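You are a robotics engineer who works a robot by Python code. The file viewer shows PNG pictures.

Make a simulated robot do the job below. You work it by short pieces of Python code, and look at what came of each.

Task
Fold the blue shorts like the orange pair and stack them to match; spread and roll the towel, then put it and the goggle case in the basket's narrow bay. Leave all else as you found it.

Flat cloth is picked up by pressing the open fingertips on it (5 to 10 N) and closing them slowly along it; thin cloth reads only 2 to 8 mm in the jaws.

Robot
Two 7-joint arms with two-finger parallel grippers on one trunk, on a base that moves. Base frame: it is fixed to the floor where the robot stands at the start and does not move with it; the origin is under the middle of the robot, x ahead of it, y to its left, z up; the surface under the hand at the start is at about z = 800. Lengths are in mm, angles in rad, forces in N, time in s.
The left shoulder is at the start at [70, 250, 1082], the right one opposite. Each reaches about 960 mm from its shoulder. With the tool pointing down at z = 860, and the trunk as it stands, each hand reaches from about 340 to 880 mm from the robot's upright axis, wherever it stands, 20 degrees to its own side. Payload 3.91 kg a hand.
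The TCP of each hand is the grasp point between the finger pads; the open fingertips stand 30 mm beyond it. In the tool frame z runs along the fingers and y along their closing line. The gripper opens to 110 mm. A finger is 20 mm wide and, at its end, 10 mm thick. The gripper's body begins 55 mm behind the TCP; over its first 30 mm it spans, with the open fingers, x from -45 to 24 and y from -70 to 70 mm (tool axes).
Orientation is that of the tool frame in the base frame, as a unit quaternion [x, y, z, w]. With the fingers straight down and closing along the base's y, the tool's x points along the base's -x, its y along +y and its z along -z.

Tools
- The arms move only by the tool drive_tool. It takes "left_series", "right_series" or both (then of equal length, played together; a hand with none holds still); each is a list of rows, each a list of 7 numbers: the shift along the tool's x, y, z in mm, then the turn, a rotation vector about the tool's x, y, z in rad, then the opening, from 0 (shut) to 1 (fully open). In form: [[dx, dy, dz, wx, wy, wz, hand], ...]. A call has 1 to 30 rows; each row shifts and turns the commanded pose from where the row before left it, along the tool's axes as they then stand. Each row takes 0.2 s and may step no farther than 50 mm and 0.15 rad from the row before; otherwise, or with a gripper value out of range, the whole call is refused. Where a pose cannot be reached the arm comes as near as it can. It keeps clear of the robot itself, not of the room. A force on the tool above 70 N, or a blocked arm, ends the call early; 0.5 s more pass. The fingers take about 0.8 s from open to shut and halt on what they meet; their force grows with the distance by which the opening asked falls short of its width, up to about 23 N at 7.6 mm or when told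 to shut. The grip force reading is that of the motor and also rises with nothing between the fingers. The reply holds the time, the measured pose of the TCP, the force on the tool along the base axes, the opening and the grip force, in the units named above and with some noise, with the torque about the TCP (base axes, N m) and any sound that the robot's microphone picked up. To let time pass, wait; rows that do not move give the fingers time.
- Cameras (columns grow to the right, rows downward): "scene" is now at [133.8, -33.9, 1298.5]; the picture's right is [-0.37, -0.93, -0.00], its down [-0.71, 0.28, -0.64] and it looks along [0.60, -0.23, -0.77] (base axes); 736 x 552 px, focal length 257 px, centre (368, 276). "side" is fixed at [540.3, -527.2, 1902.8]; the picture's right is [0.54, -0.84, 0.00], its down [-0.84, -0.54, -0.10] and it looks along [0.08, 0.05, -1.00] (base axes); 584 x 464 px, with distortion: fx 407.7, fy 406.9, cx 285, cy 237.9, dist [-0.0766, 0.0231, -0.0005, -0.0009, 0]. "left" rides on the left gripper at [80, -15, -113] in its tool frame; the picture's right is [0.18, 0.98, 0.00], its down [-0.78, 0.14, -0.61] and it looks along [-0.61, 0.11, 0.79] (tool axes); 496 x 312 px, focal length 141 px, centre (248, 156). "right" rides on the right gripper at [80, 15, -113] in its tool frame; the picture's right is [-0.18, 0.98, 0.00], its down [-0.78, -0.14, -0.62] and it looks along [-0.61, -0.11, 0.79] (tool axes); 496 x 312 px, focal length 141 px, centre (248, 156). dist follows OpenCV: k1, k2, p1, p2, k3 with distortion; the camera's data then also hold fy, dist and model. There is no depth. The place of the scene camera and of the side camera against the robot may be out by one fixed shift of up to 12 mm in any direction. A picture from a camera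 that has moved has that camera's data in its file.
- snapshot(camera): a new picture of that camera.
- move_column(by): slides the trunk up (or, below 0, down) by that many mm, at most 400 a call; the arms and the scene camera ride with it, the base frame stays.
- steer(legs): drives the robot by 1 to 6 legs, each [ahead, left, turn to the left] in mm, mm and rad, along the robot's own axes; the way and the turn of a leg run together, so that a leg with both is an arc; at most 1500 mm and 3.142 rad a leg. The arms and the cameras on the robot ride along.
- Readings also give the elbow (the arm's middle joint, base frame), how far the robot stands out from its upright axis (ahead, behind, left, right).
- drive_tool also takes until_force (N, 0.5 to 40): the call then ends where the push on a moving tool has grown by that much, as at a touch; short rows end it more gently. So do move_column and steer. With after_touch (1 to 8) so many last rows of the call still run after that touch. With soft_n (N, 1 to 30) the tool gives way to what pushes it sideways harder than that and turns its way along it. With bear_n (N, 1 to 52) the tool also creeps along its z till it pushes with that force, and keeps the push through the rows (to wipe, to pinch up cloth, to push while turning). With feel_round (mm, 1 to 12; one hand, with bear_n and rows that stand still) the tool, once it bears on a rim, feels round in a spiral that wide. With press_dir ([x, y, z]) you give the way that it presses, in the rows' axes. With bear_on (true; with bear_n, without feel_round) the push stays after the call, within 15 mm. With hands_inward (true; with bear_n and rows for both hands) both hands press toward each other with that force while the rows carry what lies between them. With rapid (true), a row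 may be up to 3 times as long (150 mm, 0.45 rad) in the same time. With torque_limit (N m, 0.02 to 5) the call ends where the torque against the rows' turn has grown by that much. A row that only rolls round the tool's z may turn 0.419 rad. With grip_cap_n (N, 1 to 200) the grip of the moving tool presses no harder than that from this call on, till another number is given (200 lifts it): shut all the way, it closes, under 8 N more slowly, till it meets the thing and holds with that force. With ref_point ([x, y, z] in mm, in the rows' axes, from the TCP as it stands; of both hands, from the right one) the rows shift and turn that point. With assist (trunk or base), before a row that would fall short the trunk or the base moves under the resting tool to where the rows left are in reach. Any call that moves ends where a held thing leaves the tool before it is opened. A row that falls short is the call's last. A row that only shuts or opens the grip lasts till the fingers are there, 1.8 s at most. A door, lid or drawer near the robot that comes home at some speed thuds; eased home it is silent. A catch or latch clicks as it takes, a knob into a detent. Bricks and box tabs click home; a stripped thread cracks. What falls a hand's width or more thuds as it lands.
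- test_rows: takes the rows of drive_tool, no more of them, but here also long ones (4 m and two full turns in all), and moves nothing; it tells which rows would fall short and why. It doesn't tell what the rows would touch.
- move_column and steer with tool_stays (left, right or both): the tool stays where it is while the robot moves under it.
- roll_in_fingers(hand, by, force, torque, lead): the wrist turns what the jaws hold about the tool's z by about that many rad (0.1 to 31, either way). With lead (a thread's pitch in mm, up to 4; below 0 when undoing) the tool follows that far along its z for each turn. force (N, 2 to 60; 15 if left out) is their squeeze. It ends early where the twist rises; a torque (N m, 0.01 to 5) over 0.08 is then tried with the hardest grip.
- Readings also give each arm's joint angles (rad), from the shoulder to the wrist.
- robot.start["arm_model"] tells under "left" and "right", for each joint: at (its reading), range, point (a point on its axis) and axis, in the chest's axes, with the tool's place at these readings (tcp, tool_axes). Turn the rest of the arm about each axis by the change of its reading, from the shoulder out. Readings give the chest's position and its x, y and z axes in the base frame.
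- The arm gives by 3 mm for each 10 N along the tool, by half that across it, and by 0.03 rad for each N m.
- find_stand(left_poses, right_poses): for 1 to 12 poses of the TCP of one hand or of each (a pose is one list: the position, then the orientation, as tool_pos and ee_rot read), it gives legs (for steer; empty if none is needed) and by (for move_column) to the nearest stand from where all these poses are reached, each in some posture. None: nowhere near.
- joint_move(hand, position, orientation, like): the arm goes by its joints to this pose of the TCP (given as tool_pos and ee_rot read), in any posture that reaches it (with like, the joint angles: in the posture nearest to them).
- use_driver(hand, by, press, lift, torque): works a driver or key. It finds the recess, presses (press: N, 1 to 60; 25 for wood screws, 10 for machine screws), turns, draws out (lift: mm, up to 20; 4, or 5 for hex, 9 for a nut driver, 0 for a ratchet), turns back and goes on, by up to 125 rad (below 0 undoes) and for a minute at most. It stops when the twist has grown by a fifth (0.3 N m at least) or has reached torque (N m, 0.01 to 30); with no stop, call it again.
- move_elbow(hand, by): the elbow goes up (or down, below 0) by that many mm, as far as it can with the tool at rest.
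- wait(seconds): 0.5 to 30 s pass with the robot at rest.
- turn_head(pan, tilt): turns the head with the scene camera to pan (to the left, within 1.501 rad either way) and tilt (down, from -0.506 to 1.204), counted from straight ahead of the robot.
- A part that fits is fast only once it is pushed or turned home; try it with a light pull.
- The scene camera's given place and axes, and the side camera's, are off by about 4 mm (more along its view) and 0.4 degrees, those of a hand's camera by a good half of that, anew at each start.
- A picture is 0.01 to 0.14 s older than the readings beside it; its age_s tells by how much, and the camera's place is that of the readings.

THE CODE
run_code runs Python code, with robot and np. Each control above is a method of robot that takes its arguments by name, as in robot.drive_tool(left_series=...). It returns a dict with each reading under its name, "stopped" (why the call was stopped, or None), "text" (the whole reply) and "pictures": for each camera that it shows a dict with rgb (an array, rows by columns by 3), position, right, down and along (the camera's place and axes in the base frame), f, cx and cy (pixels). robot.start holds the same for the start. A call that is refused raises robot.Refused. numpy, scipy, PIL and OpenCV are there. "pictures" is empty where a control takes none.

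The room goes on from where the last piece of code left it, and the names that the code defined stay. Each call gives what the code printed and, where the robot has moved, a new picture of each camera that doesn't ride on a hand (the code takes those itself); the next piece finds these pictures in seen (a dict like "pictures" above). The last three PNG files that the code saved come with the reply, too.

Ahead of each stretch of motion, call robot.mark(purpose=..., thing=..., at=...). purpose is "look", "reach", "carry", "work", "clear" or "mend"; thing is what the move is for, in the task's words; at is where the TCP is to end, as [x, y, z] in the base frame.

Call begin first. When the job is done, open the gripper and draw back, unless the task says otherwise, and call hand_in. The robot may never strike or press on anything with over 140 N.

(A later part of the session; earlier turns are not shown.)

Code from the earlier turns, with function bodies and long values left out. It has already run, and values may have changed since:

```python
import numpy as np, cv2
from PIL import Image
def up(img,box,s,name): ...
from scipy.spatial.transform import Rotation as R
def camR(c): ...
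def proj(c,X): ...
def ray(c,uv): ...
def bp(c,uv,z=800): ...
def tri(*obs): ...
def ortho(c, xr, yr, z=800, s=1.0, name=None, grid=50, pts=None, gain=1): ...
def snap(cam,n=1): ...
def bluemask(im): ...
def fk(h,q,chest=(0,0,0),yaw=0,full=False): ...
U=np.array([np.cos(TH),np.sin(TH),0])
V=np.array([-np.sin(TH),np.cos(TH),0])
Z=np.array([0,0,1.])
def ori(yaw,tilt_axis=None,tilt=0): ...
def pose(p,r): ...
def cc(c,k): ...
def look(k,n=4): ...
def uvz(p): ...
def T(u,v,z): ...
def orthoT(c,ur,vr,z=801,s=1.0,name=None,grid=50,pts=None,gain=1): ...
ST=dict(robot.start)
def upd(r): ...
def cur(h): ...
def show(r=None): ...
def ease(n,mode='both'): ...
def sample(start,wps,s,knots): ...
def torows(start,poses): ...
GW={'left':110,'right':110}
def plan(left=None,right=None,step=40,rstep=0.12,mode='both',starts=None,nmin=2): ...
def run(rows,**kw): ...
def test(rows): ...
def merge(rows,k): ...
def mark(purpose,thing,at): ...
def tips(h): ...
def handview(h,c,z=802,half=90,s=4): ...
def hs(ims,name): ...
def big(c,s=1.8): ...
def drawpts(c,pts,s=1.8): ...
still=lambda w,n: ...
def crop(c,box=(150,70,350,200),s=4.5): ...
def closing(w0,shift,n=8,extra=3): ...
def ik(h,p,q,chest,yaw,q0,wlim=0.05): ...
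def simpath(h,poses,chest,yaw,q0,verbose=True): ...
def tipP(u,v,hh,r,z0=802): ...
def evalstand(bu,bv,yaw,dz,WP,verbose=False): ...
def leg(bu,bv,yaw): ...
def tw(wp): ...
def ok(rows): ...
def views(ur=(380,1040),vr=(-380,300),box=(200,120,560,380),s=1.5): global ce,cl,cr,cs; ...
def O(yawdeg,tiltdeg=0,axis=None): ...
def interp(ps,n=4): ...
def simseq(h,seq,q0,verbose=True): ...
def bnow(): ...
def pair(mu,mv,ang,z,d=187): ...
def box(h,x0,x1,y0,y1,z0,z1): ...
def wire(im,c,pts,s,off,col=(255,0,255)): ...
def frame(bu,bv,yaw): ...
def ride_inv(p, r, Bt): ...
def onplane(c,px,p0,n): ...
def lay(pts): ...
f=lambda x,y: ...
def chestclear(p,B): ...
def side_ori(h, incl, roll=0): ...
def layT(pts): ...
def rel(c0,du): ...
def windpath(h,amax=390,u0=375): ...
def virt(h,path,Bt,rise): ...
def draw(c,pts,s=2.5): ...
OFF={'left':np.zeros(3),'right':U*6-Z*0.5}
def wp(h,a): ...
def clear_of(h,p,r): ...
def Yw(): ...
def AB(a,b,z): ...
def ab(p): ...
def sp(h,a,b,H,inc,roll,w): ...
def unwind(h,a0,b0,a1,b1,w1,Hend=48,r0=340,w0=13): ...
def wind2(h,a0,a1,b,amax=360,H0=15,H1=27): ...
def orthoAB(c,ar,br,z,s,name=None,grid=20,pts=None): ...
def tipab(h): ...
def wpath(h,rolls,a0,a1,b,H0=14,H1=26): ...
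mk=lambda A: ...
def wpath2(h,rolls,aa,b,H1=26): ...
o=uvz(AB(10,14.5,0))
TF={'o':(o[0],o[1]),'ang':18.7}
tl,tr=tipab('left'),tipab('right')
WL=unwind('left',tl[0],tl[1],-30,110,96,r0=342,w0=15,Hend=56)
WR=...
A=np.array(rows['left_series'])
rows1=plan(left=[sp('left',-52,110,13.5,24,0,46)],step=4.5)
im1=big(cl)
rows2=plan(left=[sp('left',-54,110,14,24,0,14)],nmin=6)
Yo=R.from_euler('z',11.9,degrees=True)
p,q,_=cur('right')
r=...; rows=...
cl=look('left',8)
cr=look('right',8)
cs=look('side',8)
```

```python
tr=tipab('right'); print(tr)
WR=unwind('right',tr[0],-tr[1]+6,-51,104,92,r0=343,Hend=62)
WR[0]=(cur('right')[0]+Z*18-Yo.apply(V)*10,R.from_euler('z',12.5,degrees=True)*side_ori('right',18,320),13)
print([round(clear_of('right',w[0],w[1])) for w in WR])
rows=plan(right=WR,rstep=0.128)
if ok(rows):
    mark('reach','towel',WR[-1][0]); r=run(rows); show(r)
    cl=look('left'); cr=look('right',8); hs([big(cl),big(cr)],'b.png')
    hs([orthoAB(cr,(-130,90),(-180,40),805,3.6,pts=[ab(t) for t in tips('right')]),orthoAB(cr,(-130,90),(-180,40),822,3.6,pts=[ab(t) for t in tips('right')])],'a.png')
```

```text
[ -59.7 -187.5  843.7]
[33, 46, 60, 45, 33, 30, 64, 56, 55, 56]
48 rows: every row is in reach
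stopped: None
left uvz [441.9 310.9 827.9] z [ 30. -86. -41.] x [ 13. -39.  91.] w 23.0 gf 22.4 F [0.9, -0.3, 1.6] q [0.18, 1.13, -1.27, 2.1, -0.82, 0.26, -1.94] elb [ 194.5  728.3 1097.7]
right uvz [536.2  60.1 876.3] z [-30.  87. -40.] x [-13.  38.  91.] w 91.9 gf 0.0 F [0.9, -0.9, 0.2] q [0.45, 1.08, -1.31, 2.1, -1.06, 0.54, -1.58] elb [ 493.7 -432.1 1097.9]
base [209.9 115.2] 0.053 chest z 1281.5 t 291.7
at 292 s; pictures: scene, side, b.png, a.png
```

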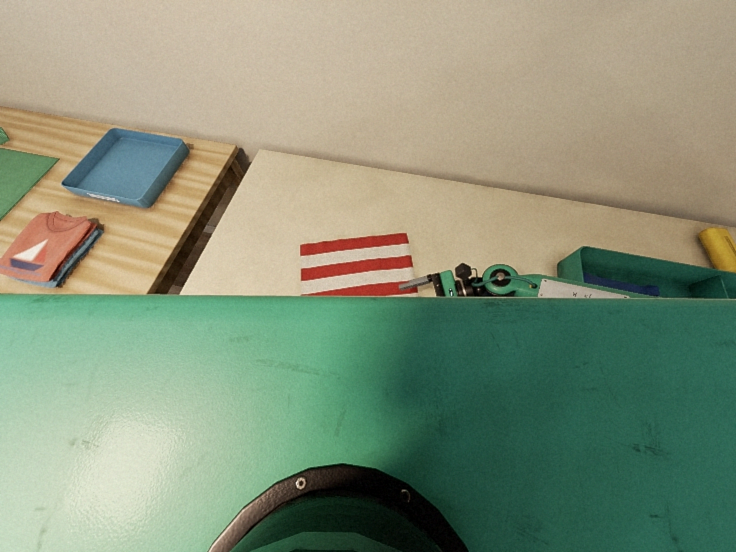

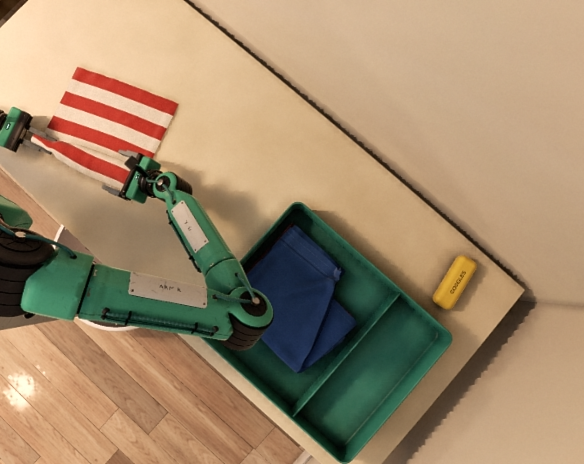

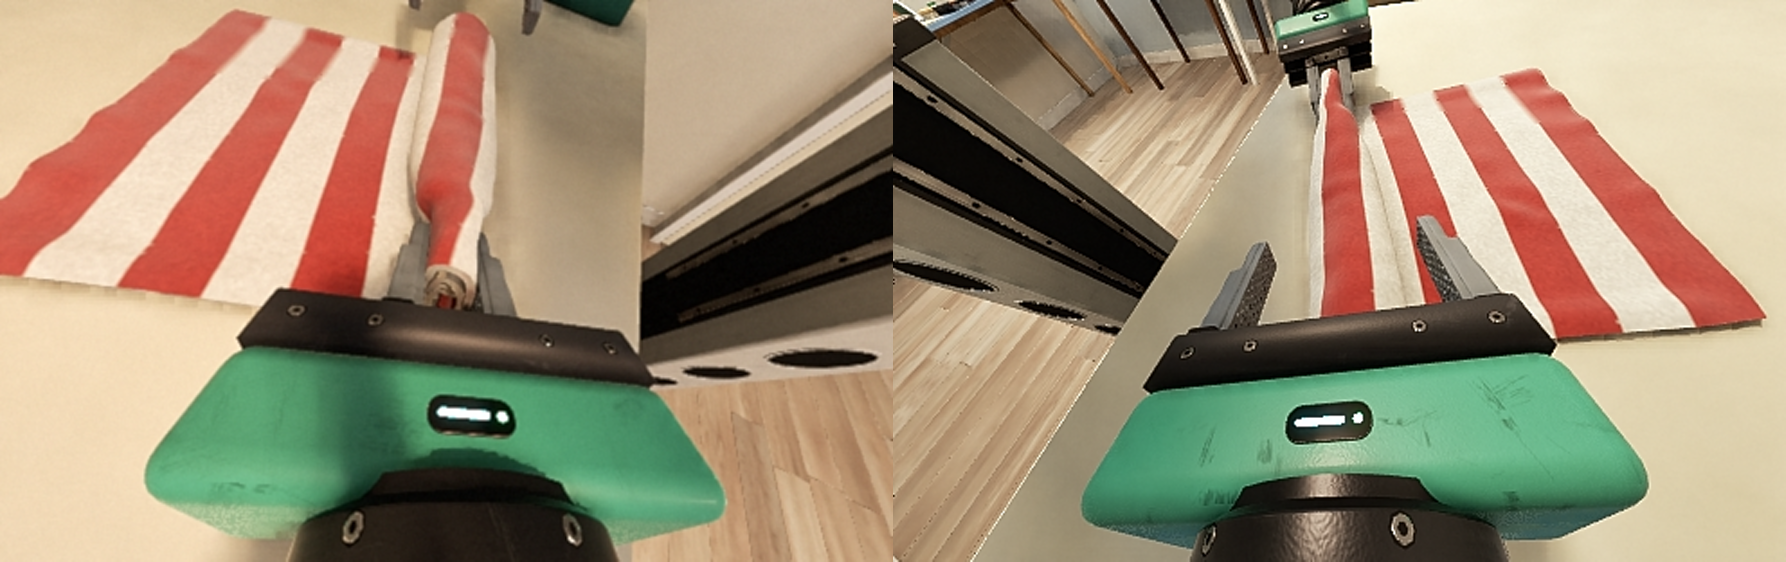

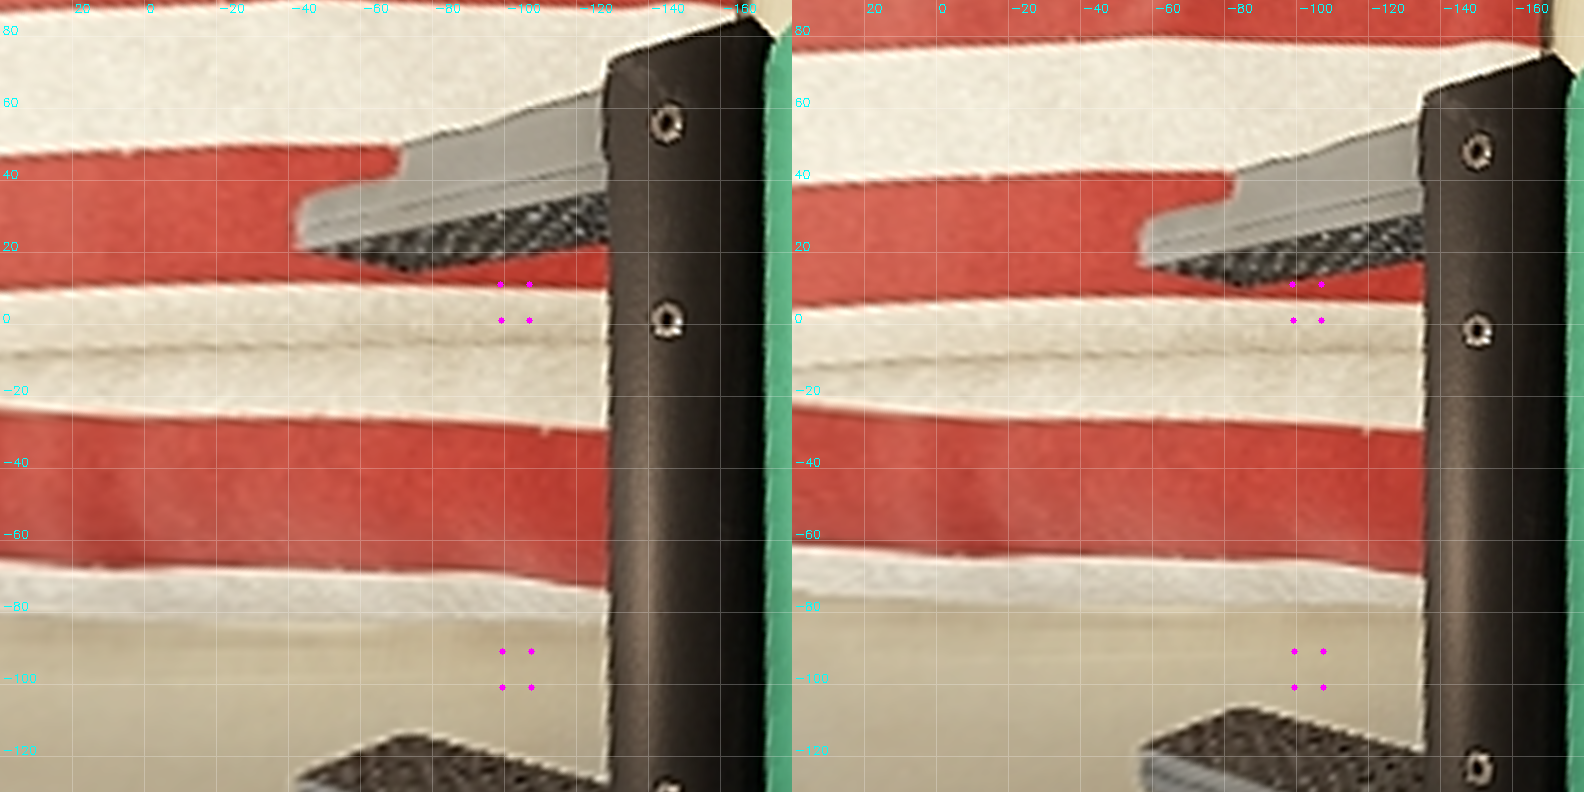

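```python
mark('work','towel',sp('right',-50,106,13.5,24,0,0)[0])
r=run(plan(right=[sp('right',-50,106,13.5,24,0,92)],step=12)); print(ST['right_force'],tipab('right'))
rowsA=plan(right=[sp('right',-57,106,13.5,24,0,50)],nmin=6); 
st={'right':sp('right',-57,106,13.5,24,0,50)}
rowsB=plan(right=[sp('right',-49,106,14,24,0,12)],nmin=6,starts=st)
r=run({'right_series':rowsA['right_series']+rowsB['right_series']+still(0,1)}); show(r)
cl=look('left',8); cr=look('right',8); hs([big(cl),big(cr)],'b.png')
cs=look('side',8); orthoAB(cs,(-130,230),(-240,240),808,2.6,'a.png',grid=50)
```

```text
[0.7, -0.9, -0.2] [ -50.2 -106.2  814.7]
stopped: None
left uvz [441.9 310.9 827.9] z [ 30. -86. -41.] x [ 13. -39.  91.] w 23.0 gf 22.4 F [1.1, -0.4, 1.6] q [0.18, 1.13, -1.27, 2.1, -0.82, 0.26, -1.94] elb [ 194.5  728.3 1097.7]
right uvz [539.1  58.6 827.5] z [-29.  86. -41.] x [-13.  39.  91.] w 18.2 gf 22.5 F [0.6, -0.9, 0.8] q [0.39, 1.02, -1.31, 1.98, -1.0, 0.55, -1.71] elb [ 488.8 -419.7 1073.8]
base [209.9 115.2] 0.053 chest z 1281.5 t 297.4
at 297 s; pictures: scene, side, b.png, a.png
```

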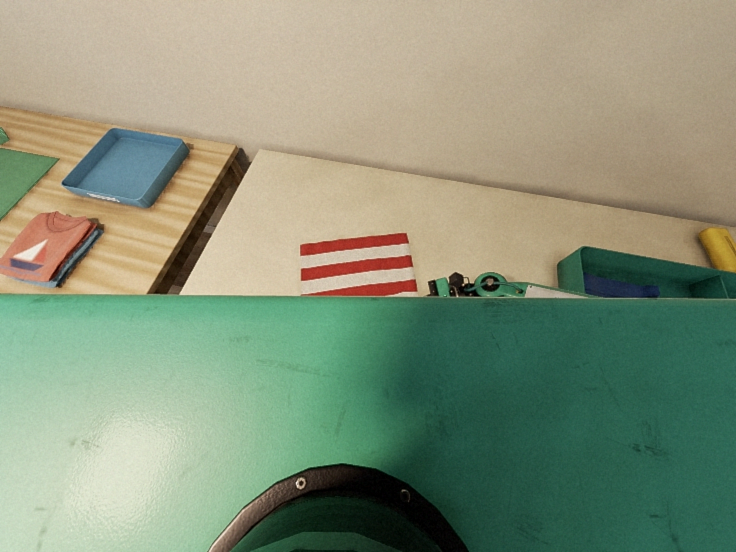

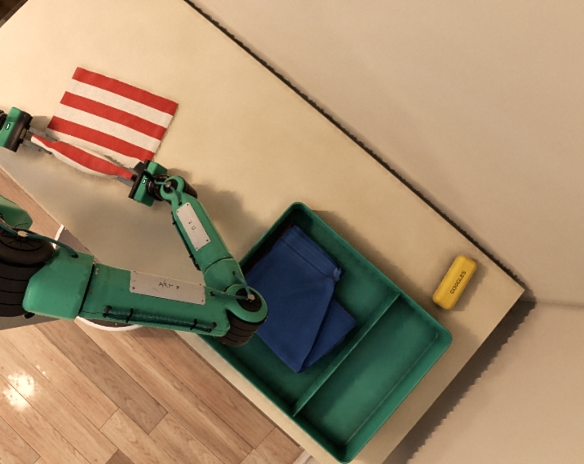

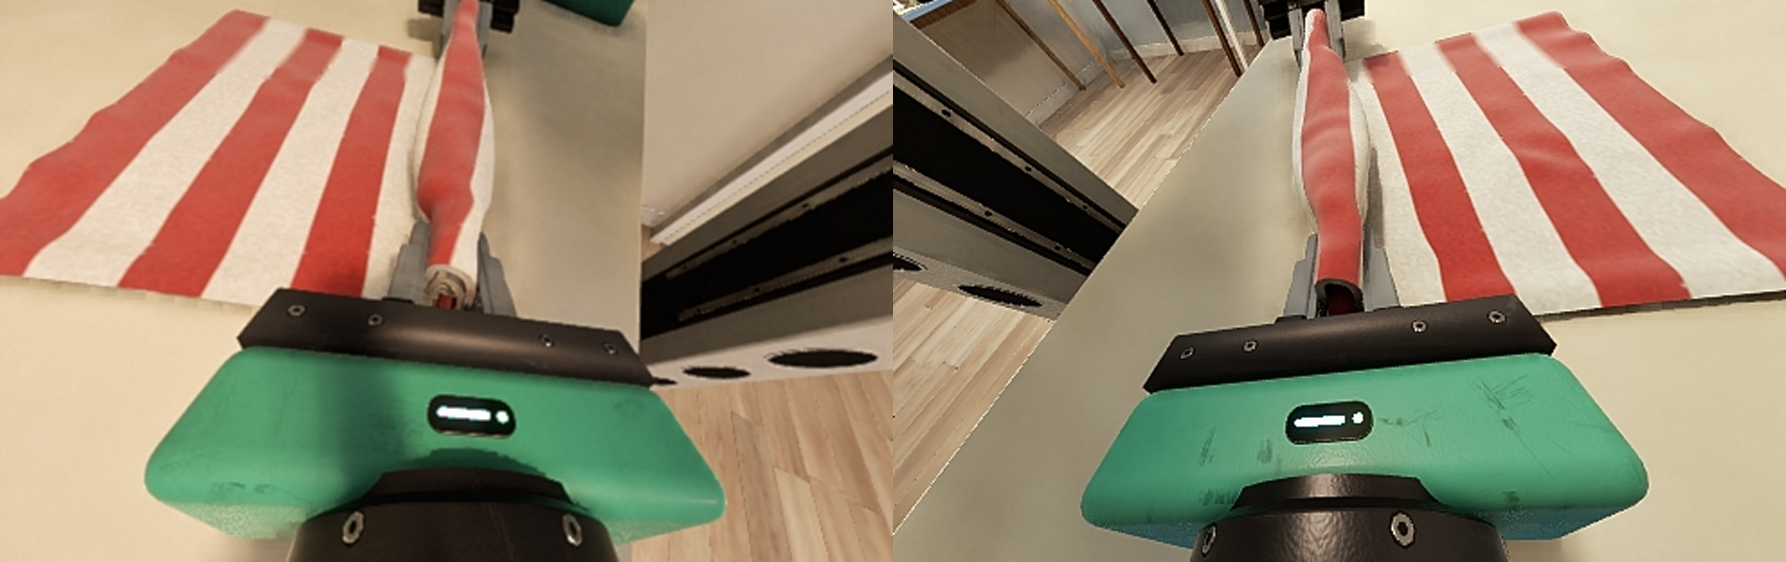

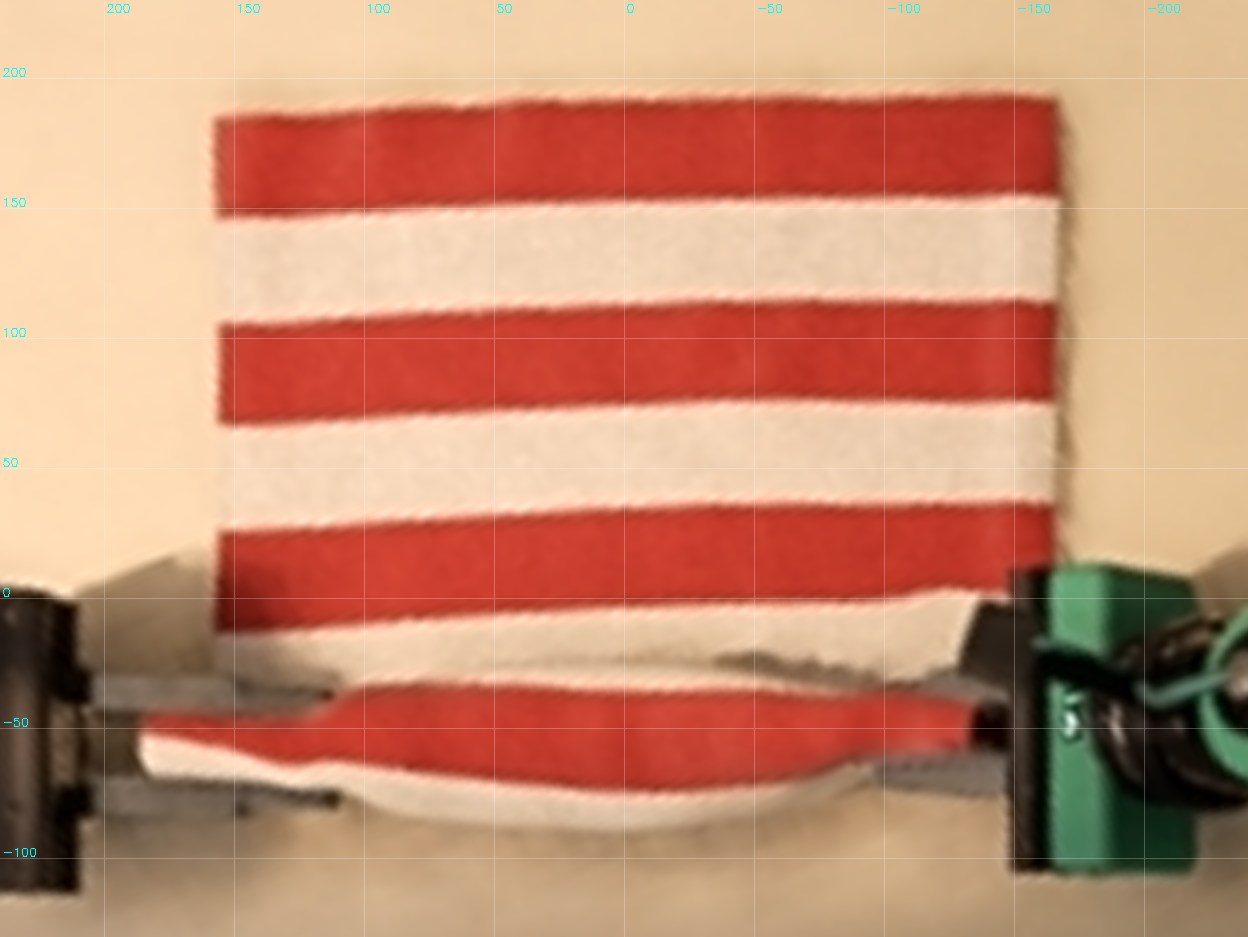

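```python
tl,tr=tipab('left'),tipab('right'); print(tl,tr)
def w3(h,ro,H1=29):
    s=1 if h=='left' else -1
    inc=np.interp(ro,[0,20,70,270,360,400],[24,21,0,0,19,19])
    H=np.interp(ro,[0,20,50,70,110,150,210,250,290,330,360,400],[14,44,76,88,104,122,122,102,80,52,H1+2,H1])
    a=np.interp(ro,[0,70,150,210,260,360,400],[-52,-35,-20,-18,-25,-62,-64]); b=np.interp(ro,[0,120,260],[2,2,-8])
    yaw=np.interp(ro,[0,120,260],[19.8,19.0,12.0]); Y=R.from_euler('z',yaw,degrees=True)
    r=Y*side_ori(h,inc,ro)
    return (AB(a,b,802+H)+Y.apply(V)*s*108-r.apply([0,0,30])+OFF[h],r,0)
A1=[10,20,35,50,70,90,110,130,150,165,180]; A2=list(range(195,361,15))+[372]
mk=lambda A:plan(left=[w3('left',a) for a in A],right=[w3('right',a) for a in A],rstep=0.125)
rows=mk(A1); ok(mk(A1+A2))
if ok(rows):
    mark('work','towel',w3('left',180)[0]); r=run(rows); show(r)
    cl=look('left'); cr=look('right'); hs([big(cl),big(cr)],'b.png')
    cs=look('side',8); orthoAB(cs,(-130,200),(-260,230),922,2.6,'a.png',grid=50)
```

```text
[-53.6 109.5 815.7] [ -49.1 -105.9  815.7]
53 rows: every row is in reach
26 rows: every row is in reach
stopped: None
left uvz [481.6 321.4 924.6] z [ 28. -96.   1.] x [   1.   -0. -100.] w 14.2 gf 22.9 F [1.1, -3.1, -0.2] q [0.6, 1.18, -1.63, 2.07, 0.15, 0.65, 0.41] elb [ 249.4  747.1 1139.9]
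right uvz [563.3  60.9 924.4] z [-28.  96.   0.] x [   0.    1. -100.] w 15.7 gf 17.0 F [0.4, 1.7, -1.0] q [0.78, 1.07, -1.72, 1.98, 0.02, 0.72, 0.62] elb [ 542.5 -420.2 1132.1]
base [209.9 115.2] 0.053 chest z 1282.5 t 303.1
at 304 s; pictures: scene, side, b.png, a.png
```

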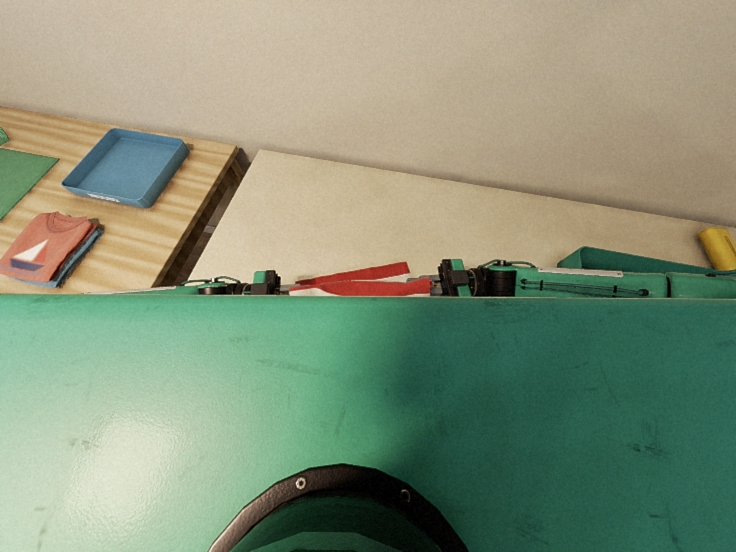

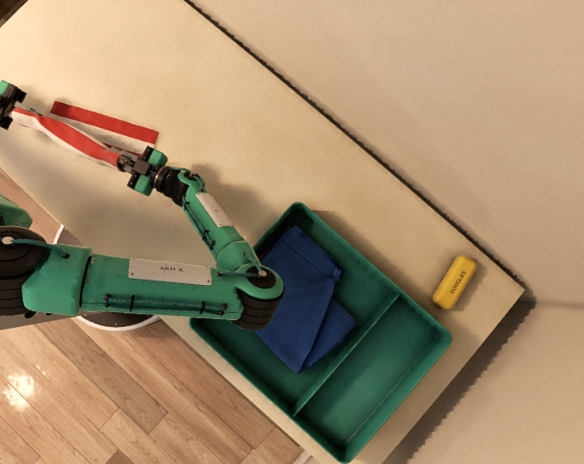

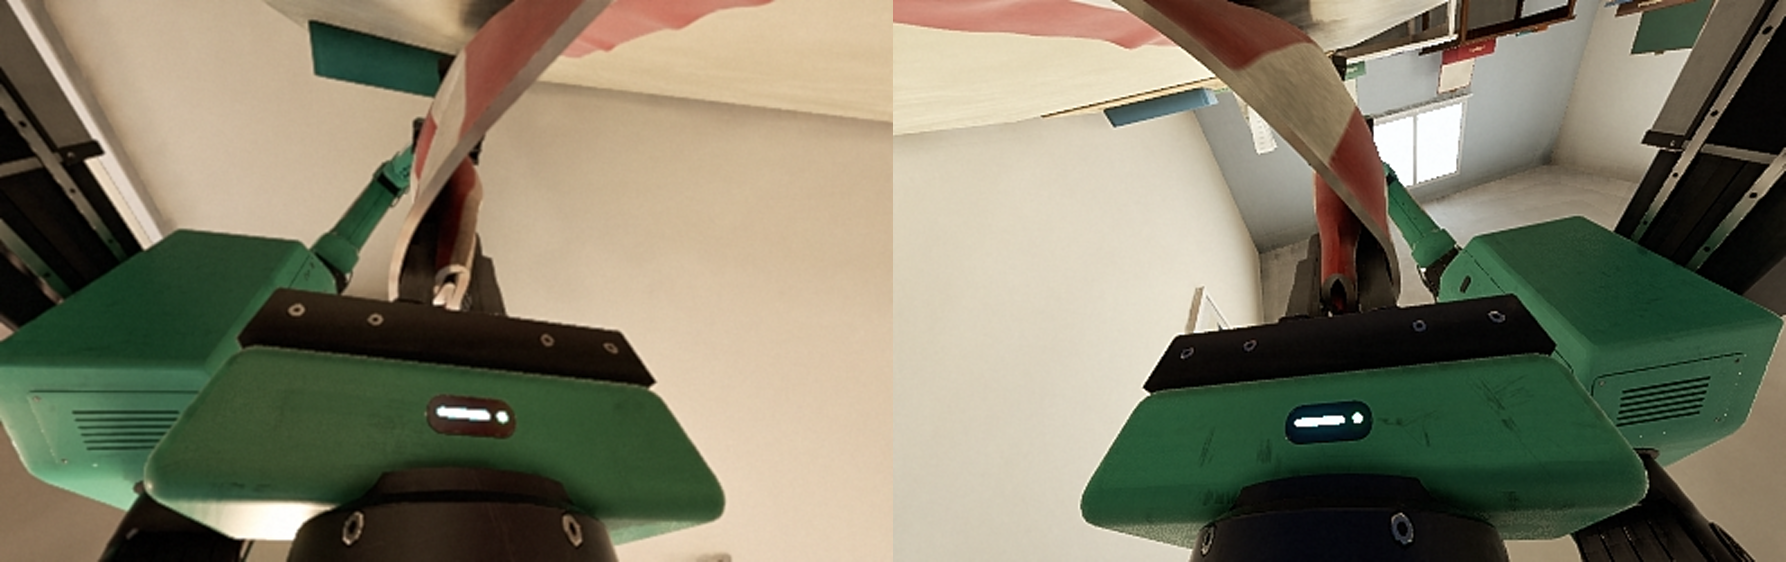

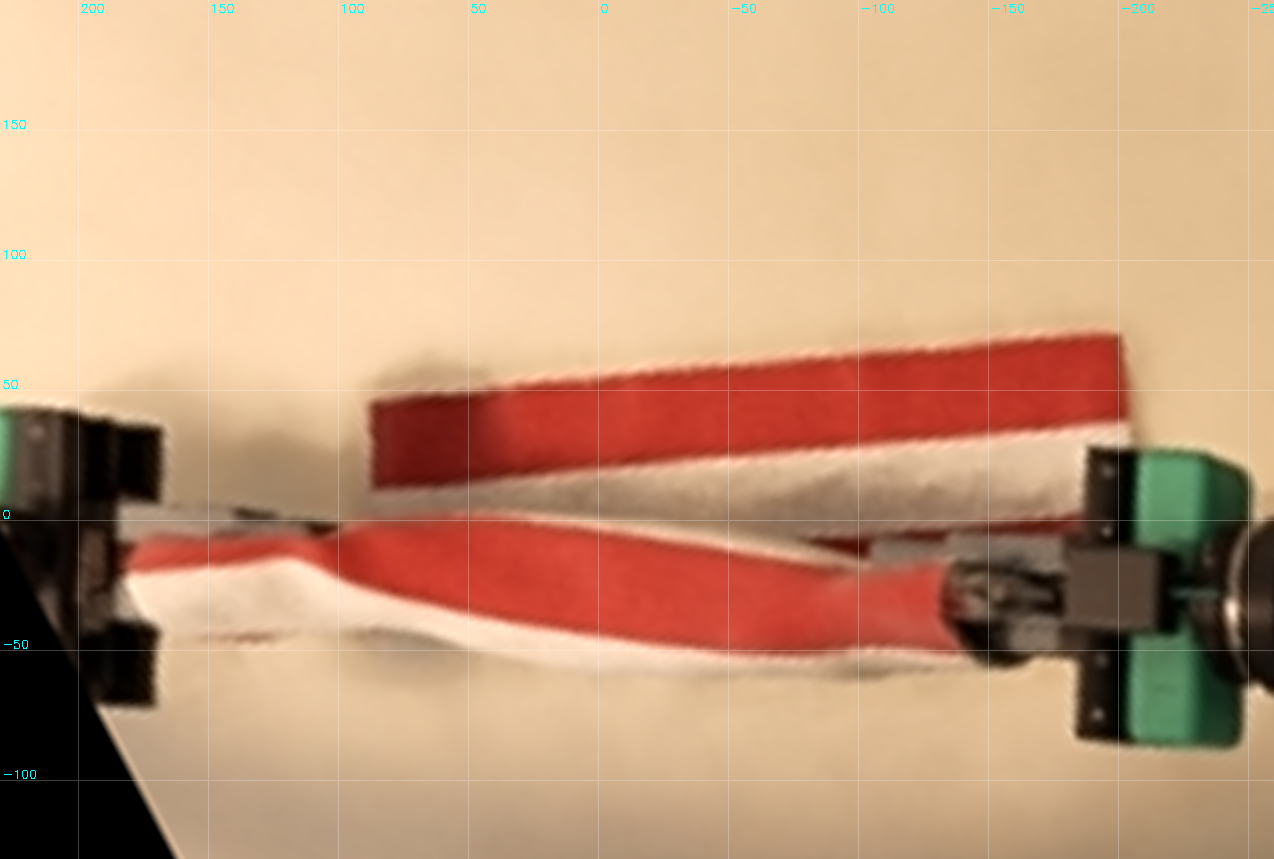

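```python
def w3(h,ro,H1=29):
    s=1 if h=='left' else -1
    inc=np.interp(ro,[0,20,70,270,360,400],[24,21,0,0,19,19])
    H=np.interp(ro,[0,20,50,70,110,150,210,250,290,330,360,400],[14,44,76,88,104,122,122,102,80,52,H1+2,H1])
    a=np.interp(ro,[0,70,150,210,260,360,400],[-52,-35,-20,-18,-25,-62,-66]); b=np.interp(ro,[0,120,260],[2,2,-8])
    yaw=np.interp(ro,[0,120,260],[19.8,19.0,12.0]); Y=R.from_euler('z',yaw,degrees=True)
    r=Y*side_ori(h,inc,ro)
    return (AB(a,b,802+H)+Y.apply(V)*s*np.interp(ro,[180,210],[108,106.5])-r.apply([0,0,30])+OFF[h],r,0)
for amax in (384,380,376,372):
    A=list(range(195,361,15))+[amax]; rows=mk(A); good=ok(rows)
    if good: break
print(amax,[round(clear_of(h,*w3(h,amax)[:2])) for h in('left','right')])
if good:
    mark('work','towel',w3('left',amax)[0]); r=run(rows); show(r)
    cl=look('left'); cr=look('right'); hs([big(cl),big(cr)],'b.png')
    o=uvz(AB(-64,-8,0)); TF={'o':(o[0],o[1]),'ang':12.0}; OFF['right']=Yw().apply(U)*6.5-Z*0.5
    cs=look('side',8); orthoAB(cs,(-110,150),(-240,240),815,2.8,'a.png',grid=50)
```

```text
29 rows: left hand would fall short: row 27 (row 27: joint 3, 7 at its end (1 is at the shoulder); short by 1.0 mm and 0.14 rad; another posture of the arm reaches the last pose; with assist the robot looks for a place from which the rows are in reach)
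right hand would fall short: row 27 (row 27: joint 3, 7 at its end (1 is at the shoulder); short by 1.0 mm and 0.14 rad; another posture of the arm reaches the last pose; with assist the robot looks for a place from which the rows are in reach)
29 rows: left hand would fall short: row 27 (row 27: joint 3, 7 at its end (1 is at the shoulder); short by 1.0 mm and 0.07 rad; another posture of the arm reaches the last pose; with assist the robot looks for a place from which the rows are in reach)
right hand would fall short: row 27 (row 27: joint 3, 7 at its end (1 is at the shoulder); short by 1.0 mm and 0.07 rad; another posture of the arm reaches the last pose; with assist the robot looks for a place from which the rows are in reach)
28 rows: left hand would fall short: row 27 (row 27: joint 3, 7 at its end (1 is at the shoulder); short by 1.0 mm and 0.07 rad; another posture of the arm reaches the last pose; with assist the robot looks for a place from which the rows are in reach)
right hand would fall short: row 27 (row 27: joint 3, 7 at its end (1 is at the shoulder); short by 1.0 mm and 0.087 rad; another posture of the arm reaches the last pose; with assist the robot looks for a place from which the rows are in reach)
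28 rows: every row is in reach
372 [15, 14]
stopped: None
left uvz [449.5 302.3 841.5] z [ 20. -92. -33.] x [ 24. -28.  93.] w 13.8 gf 21.7 F [1.1, -0.2, 1.6] q [1.25, 0.89, -2.56, 2.06, 0.94, 0.51, 2.99] elb [ 404.  720. 1185.]
right uvz [513.1  40.8 841. ] z [-18.  93. -33.] x [11. 35. 93.] w 15.1 gf 15.5 F [1.0, -0.8, -0.7] q [1.26, 0.88, -2.55, 2.05, 0.94, 0.51, 3.01] elb [ 634.3 -360.1 1185.9]
base [209.9 115.2] 0.054 chest z 1281.4 t 309.7
at 310 s; pictures: scene, side, b.png, a.png
```

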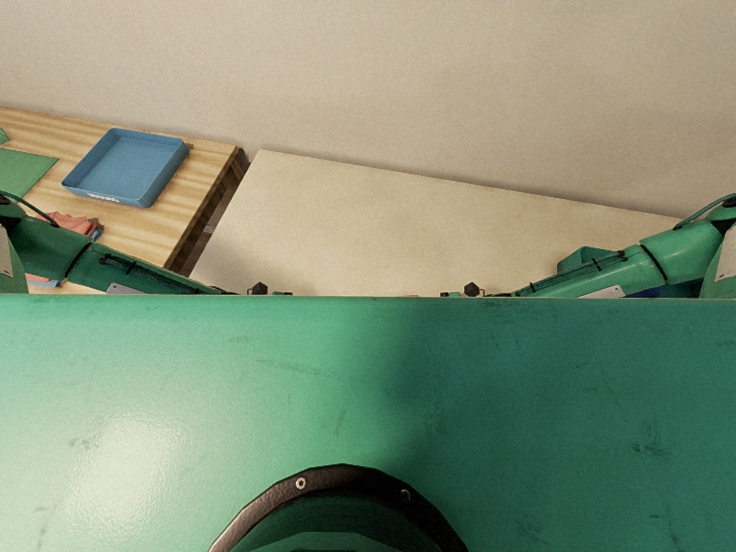

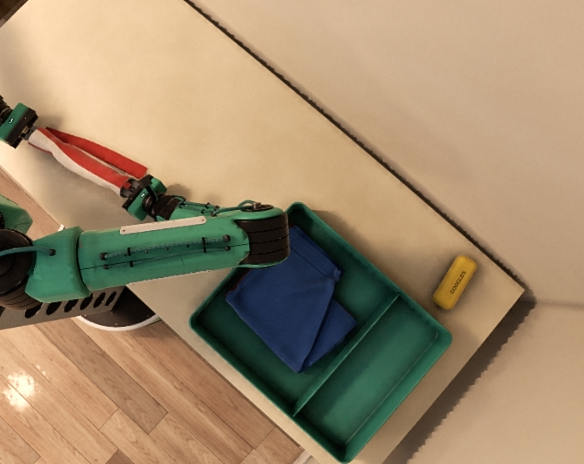

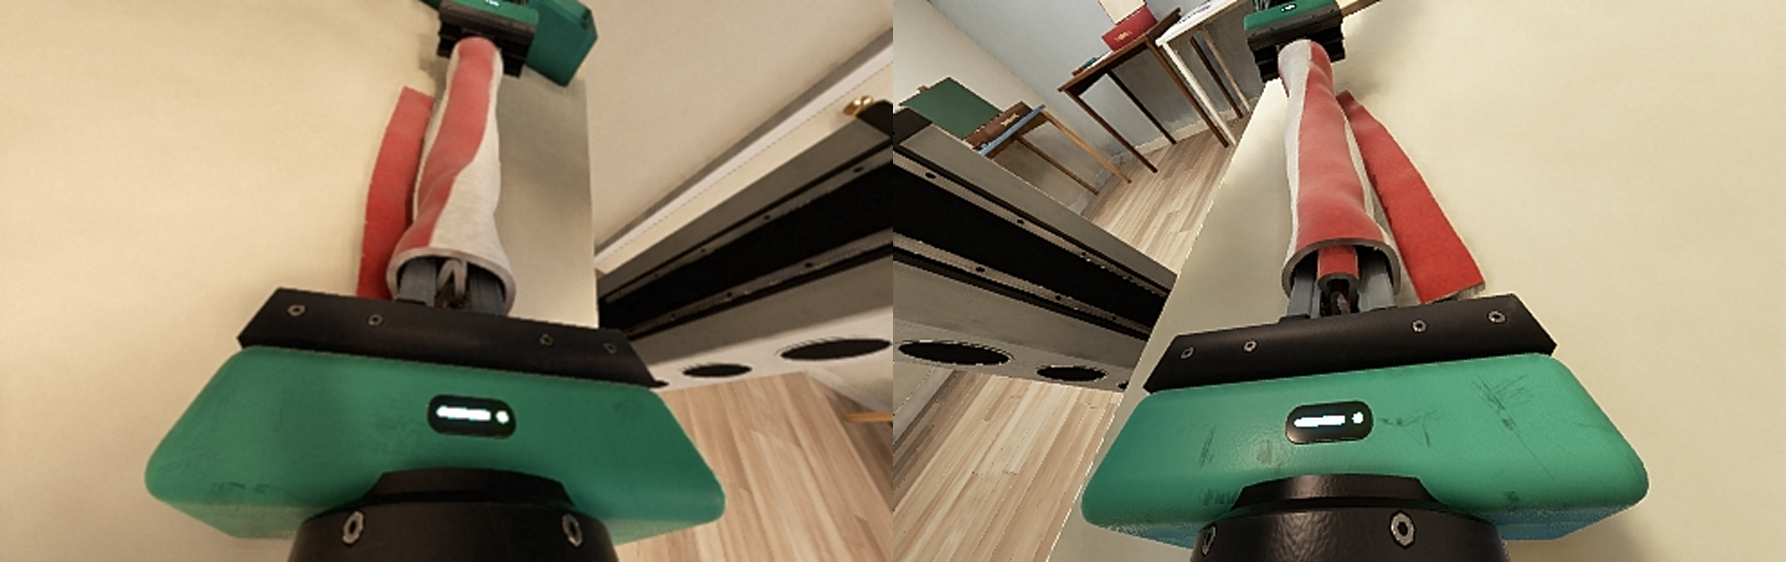

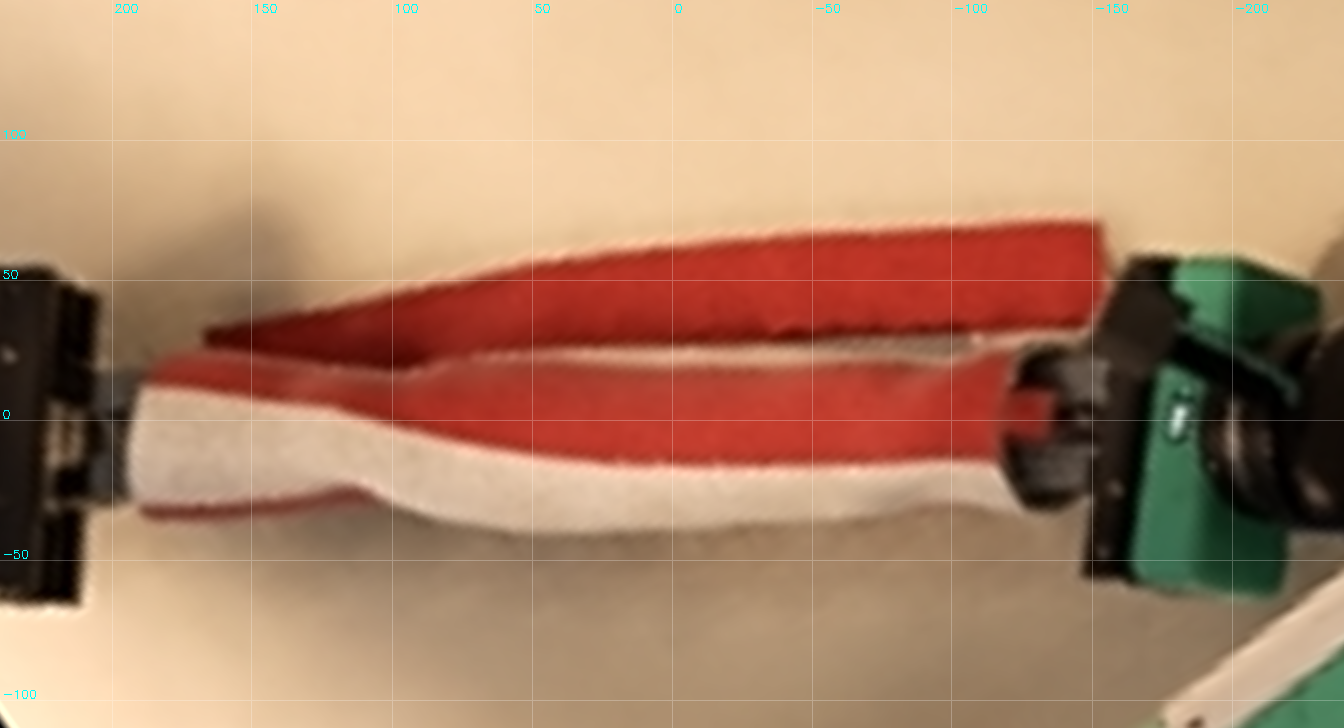

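```python
tr=tipab('right'); print(tr,tipab('left'))
for a1,a2 in ((364,354),(360,348),(355,342),(350,336)):
    W=[sp('right',tr[0],-tr[1]+16,34,19,a1,21),sp('right',tr[0],-tr[1]+72,42,19,a2,21)]
    GW['right']=21
    rows=plan(right=W,step=11); rows['right_series']=[[0.8,0,-0.3,0,0,0,21/110]]*2+rows['right_series']
    if ok(rows):
        print(a1,a2,[round(clear_of('right',w[0],w[1])) for w in W])
        mark('clear','towel',W[-1][0]); r=run(rows); show(r); break
cl=look('left',8); cr=look('right',8); hs([big(cl),big(cr)],'b.png')
Image.fromarray(crop(cr,(170,20,320,170),7)).save('c.png')
cs=look('side',8); orthoAB(cs,(-110,150),(-240,240),815,2.8,'a.png',grid=50)
```

```text
[   0.6 -105.6  831.6] [ -1.  106.9 831.6]
11 rows: right hand would fall short: row 6, 8 (row 6: joint 3, 7 at its end (1 is at the shoulder); short by 10.0 mm and 0.017 rad; another posture of the arm reaches the last pose; with assist the robot looks for a place from which the rows are in reach)
11 rows: every row is in reach
360 348 [20, 26]
stopped: None
left uvz [449.4 302.4 841.6] z [ 20. -92. -33.] x [ 24. -28.  93.] w 13.8 gf 21.4 F [0.7, -0.6, 1.2] q [1.26, 0.89, -2.56, 2.06, 0.94, 0.51, 2.99] elb [ 404.  720. 1185.]
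right uvz [527.9 -29.8 854.7] z [-20.  92. -33.] x [-27.  27.  93.] w 21.1 gf 0.1 F [1.0, -1.3, -0.3] q [1.33, 1.09, -2.57, 2.03, 0.49, 0.58, 3.0] elb [ 583.9 -420.  1218.9]
base [209.9 115.2] 0.053 chest z 1281.6 t 313.2
at 313 s; pictures: scene, side, b.png, c.png, a.png
```

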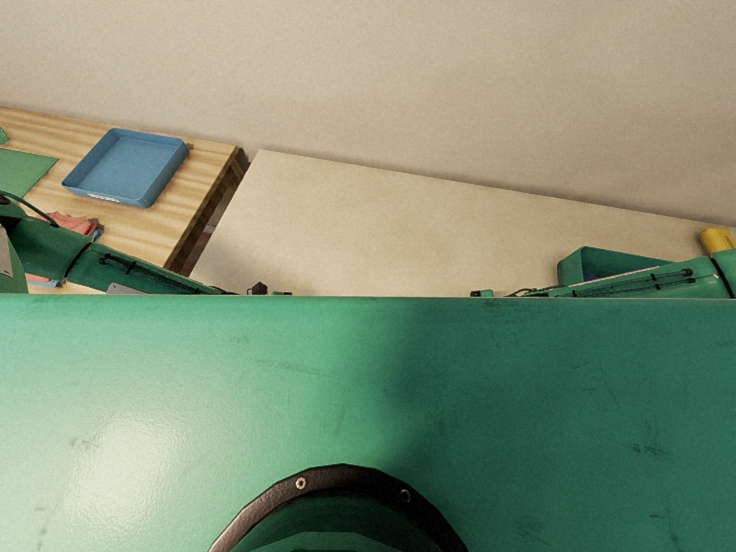

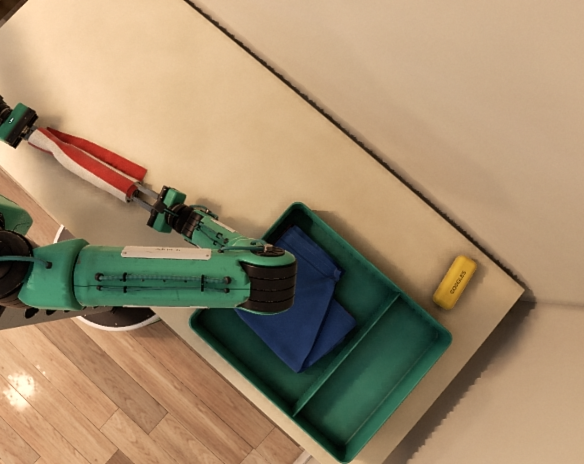

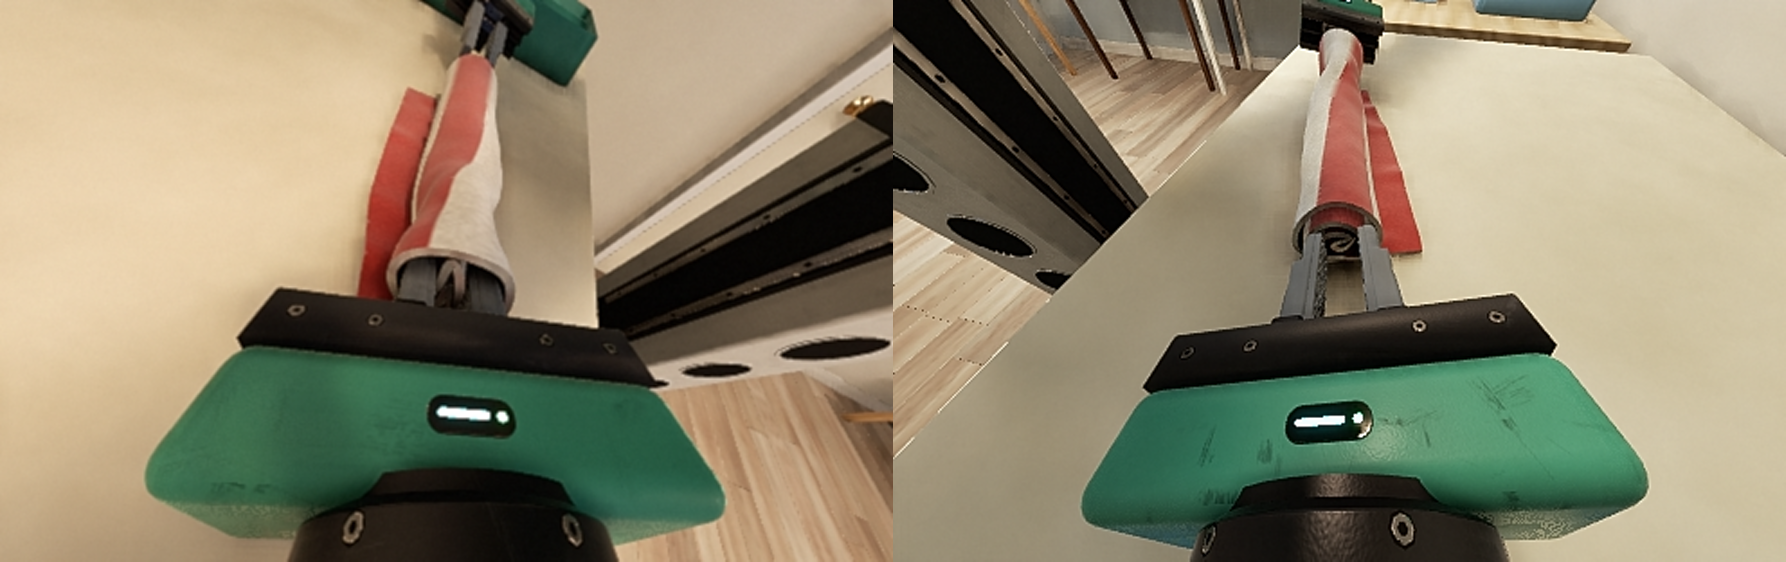

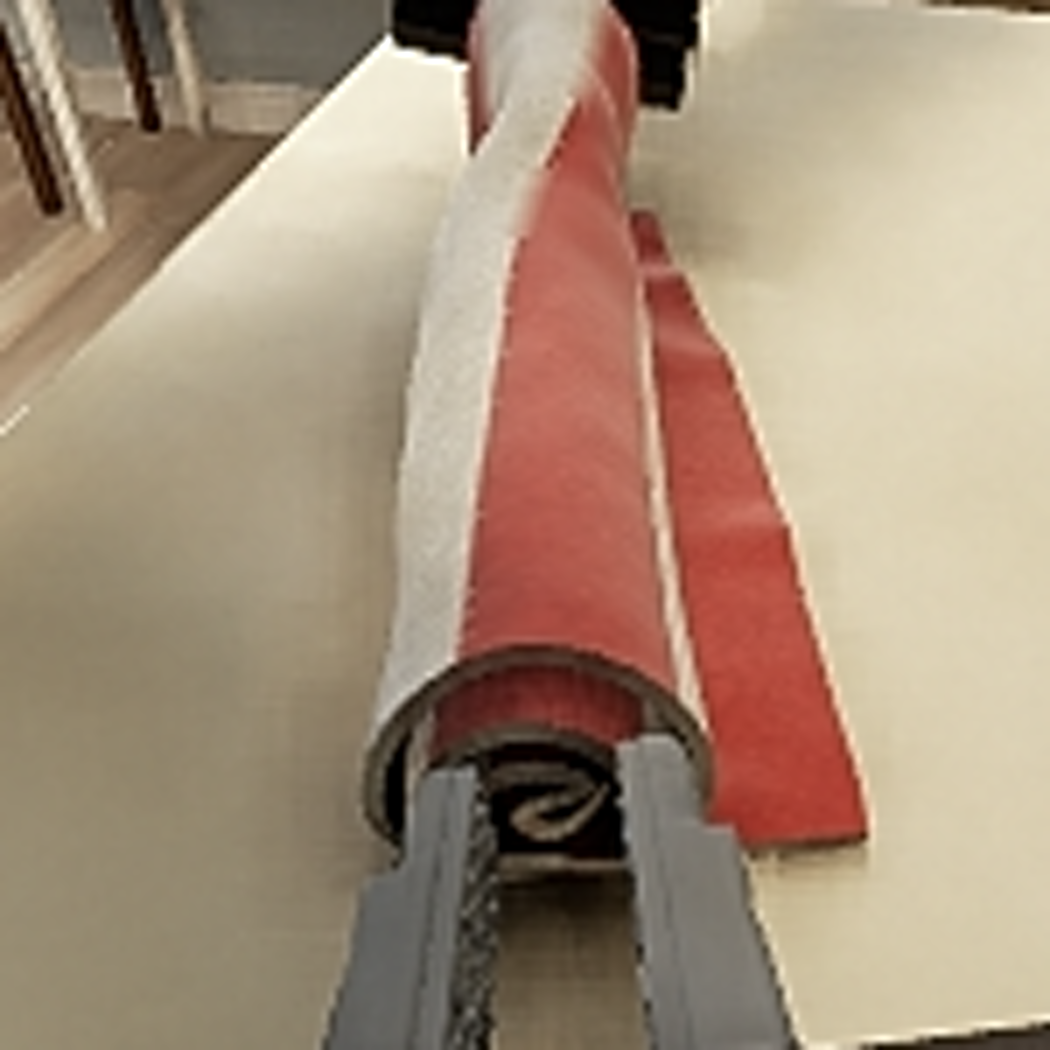

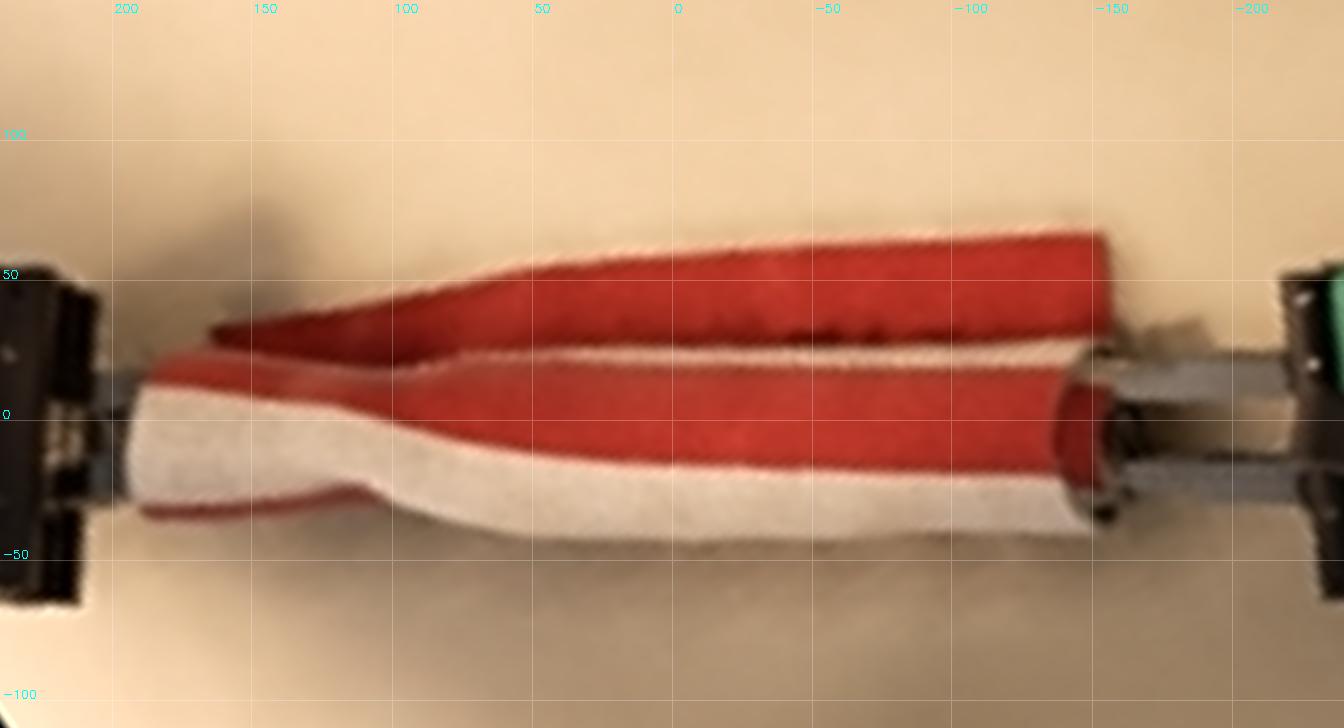

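```python
tr=tipab('right'); print(tr)
def top(a,b,ztip,w,tilt=0):
    r=Yw()*R.from_rotvec(V*np.radians(tilt))*side_ori('right',90,180); return (AB(a,b,ztip)-r.apply([0,0,30])+OFF['right'],r,w)
WR=[sp('right',0,185,62,19,325,21),sp('right',-4,175,88,22,285,22),sp('right',-10,140,104,34,240,24),sp('right',-16,90,106,52,205,26),sp('right',-21,45,96,72,186,26),top(-24,-10,872,26)]
print([round(clear_of('right',w[0],w[1])) for w in WR], [np.round(ab(w[1].apply([1,0,0])*100+T(*TF['o'],0))) for w in WR[-1:]])
rows=plan(right=WR,rstep=0.128); g=ok(rows)
Bz=bnow(); q,w=simseq('right',[(cur('right')[0],cur('right')[1],Bz)]+[(p,r,Bz) for p,r,_ in WR+[top(-24,-10,842,26),top(76,-10,842,26)]],np.array(ST['right_joint angles']))
print(robot.test_rows(right_series=torows(cur('right'),WR+[top(-24,-10,842,26),top(76,-10,842,26),top(50,0,880,90),top(50,0,812,90),top(50,0,980,30)]))['text'])
```

```text
[  -0.1 -177.6  845.4]
[39, 61, 99, 144, 168, 156] [array([  -0., -100.,   -0.])]
27 rows: right hand would fall short: row 16, 17, 18, 19, 20, 21, 22, 23, 24, 25 (row 16: joint 3, 7 at its end (1 is at the shoulder); short by 4.0 mm and 0.052 rad; another posture of the arm reaches the last pose; with assist the robot looks for a place from which the rows are in reach)
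r [529.4 -37.  873.3] err 0 [1.21, 1.23, -2.36, 2.06, 0.17, 0.55, 2.89] elb [ 538.4 -449.2 1218.9]
r [523.3 -27.5 900.7] err 0 [1.03, 1.33, -2.07, 2.17, -0.21, 0.44, 2.57] elb [ 499.  -470.4 1217.6]
r [509.6   8.3 922.3] err 0 [1.42, 1.22, -2.42, 2.36, -0.92, 0.11, 2.61] elb [ 551.  -445.1 1246.5]
r [492.   62.2 931.1] err 36 [-0.27, 0.47, -0.33, 2.48, -2.25, 1.59, 2.77] elb [ 290.  -301.8  931.6]
r [475.8 114.2 926. ] err 8 [0.1, 0.43, -0.87, 2.47, -2.58, 1.87, 2.88] elb [ 412.3 -251.6  916. ]
r [463.7 156.9 901.5] err 33 [0.33, 0.34, -1.21, 2.26, -2.66, 1.98, 2.97] elb [ 484.5 -197.8  923.1]
r [463.7 156.9 871.5] err 27 [0.31, 0.32, -1.23, 2.22, -2.7, 1.98, 2.97] elb [ 474.4 -192.9  917.8]
r [561.5 177.7 871.5] err 5 [0.57, 0.33, -1.22, 2.06, -2.46, 1.88, 2.97] elb [ 561.6 -179.4  962.8]
right hand would fall short: row 4, 5, 6, 7, 8, 9, 10, 11 (row 4: joint 3 at its end (1 is at the shoulder); short by 53.0 mm and 0.628 rad; another posture of the arm reaches the last pose; with assist the robot looks for a place from which the rows are in reach)
at 313 s; pictures: scene, side
```

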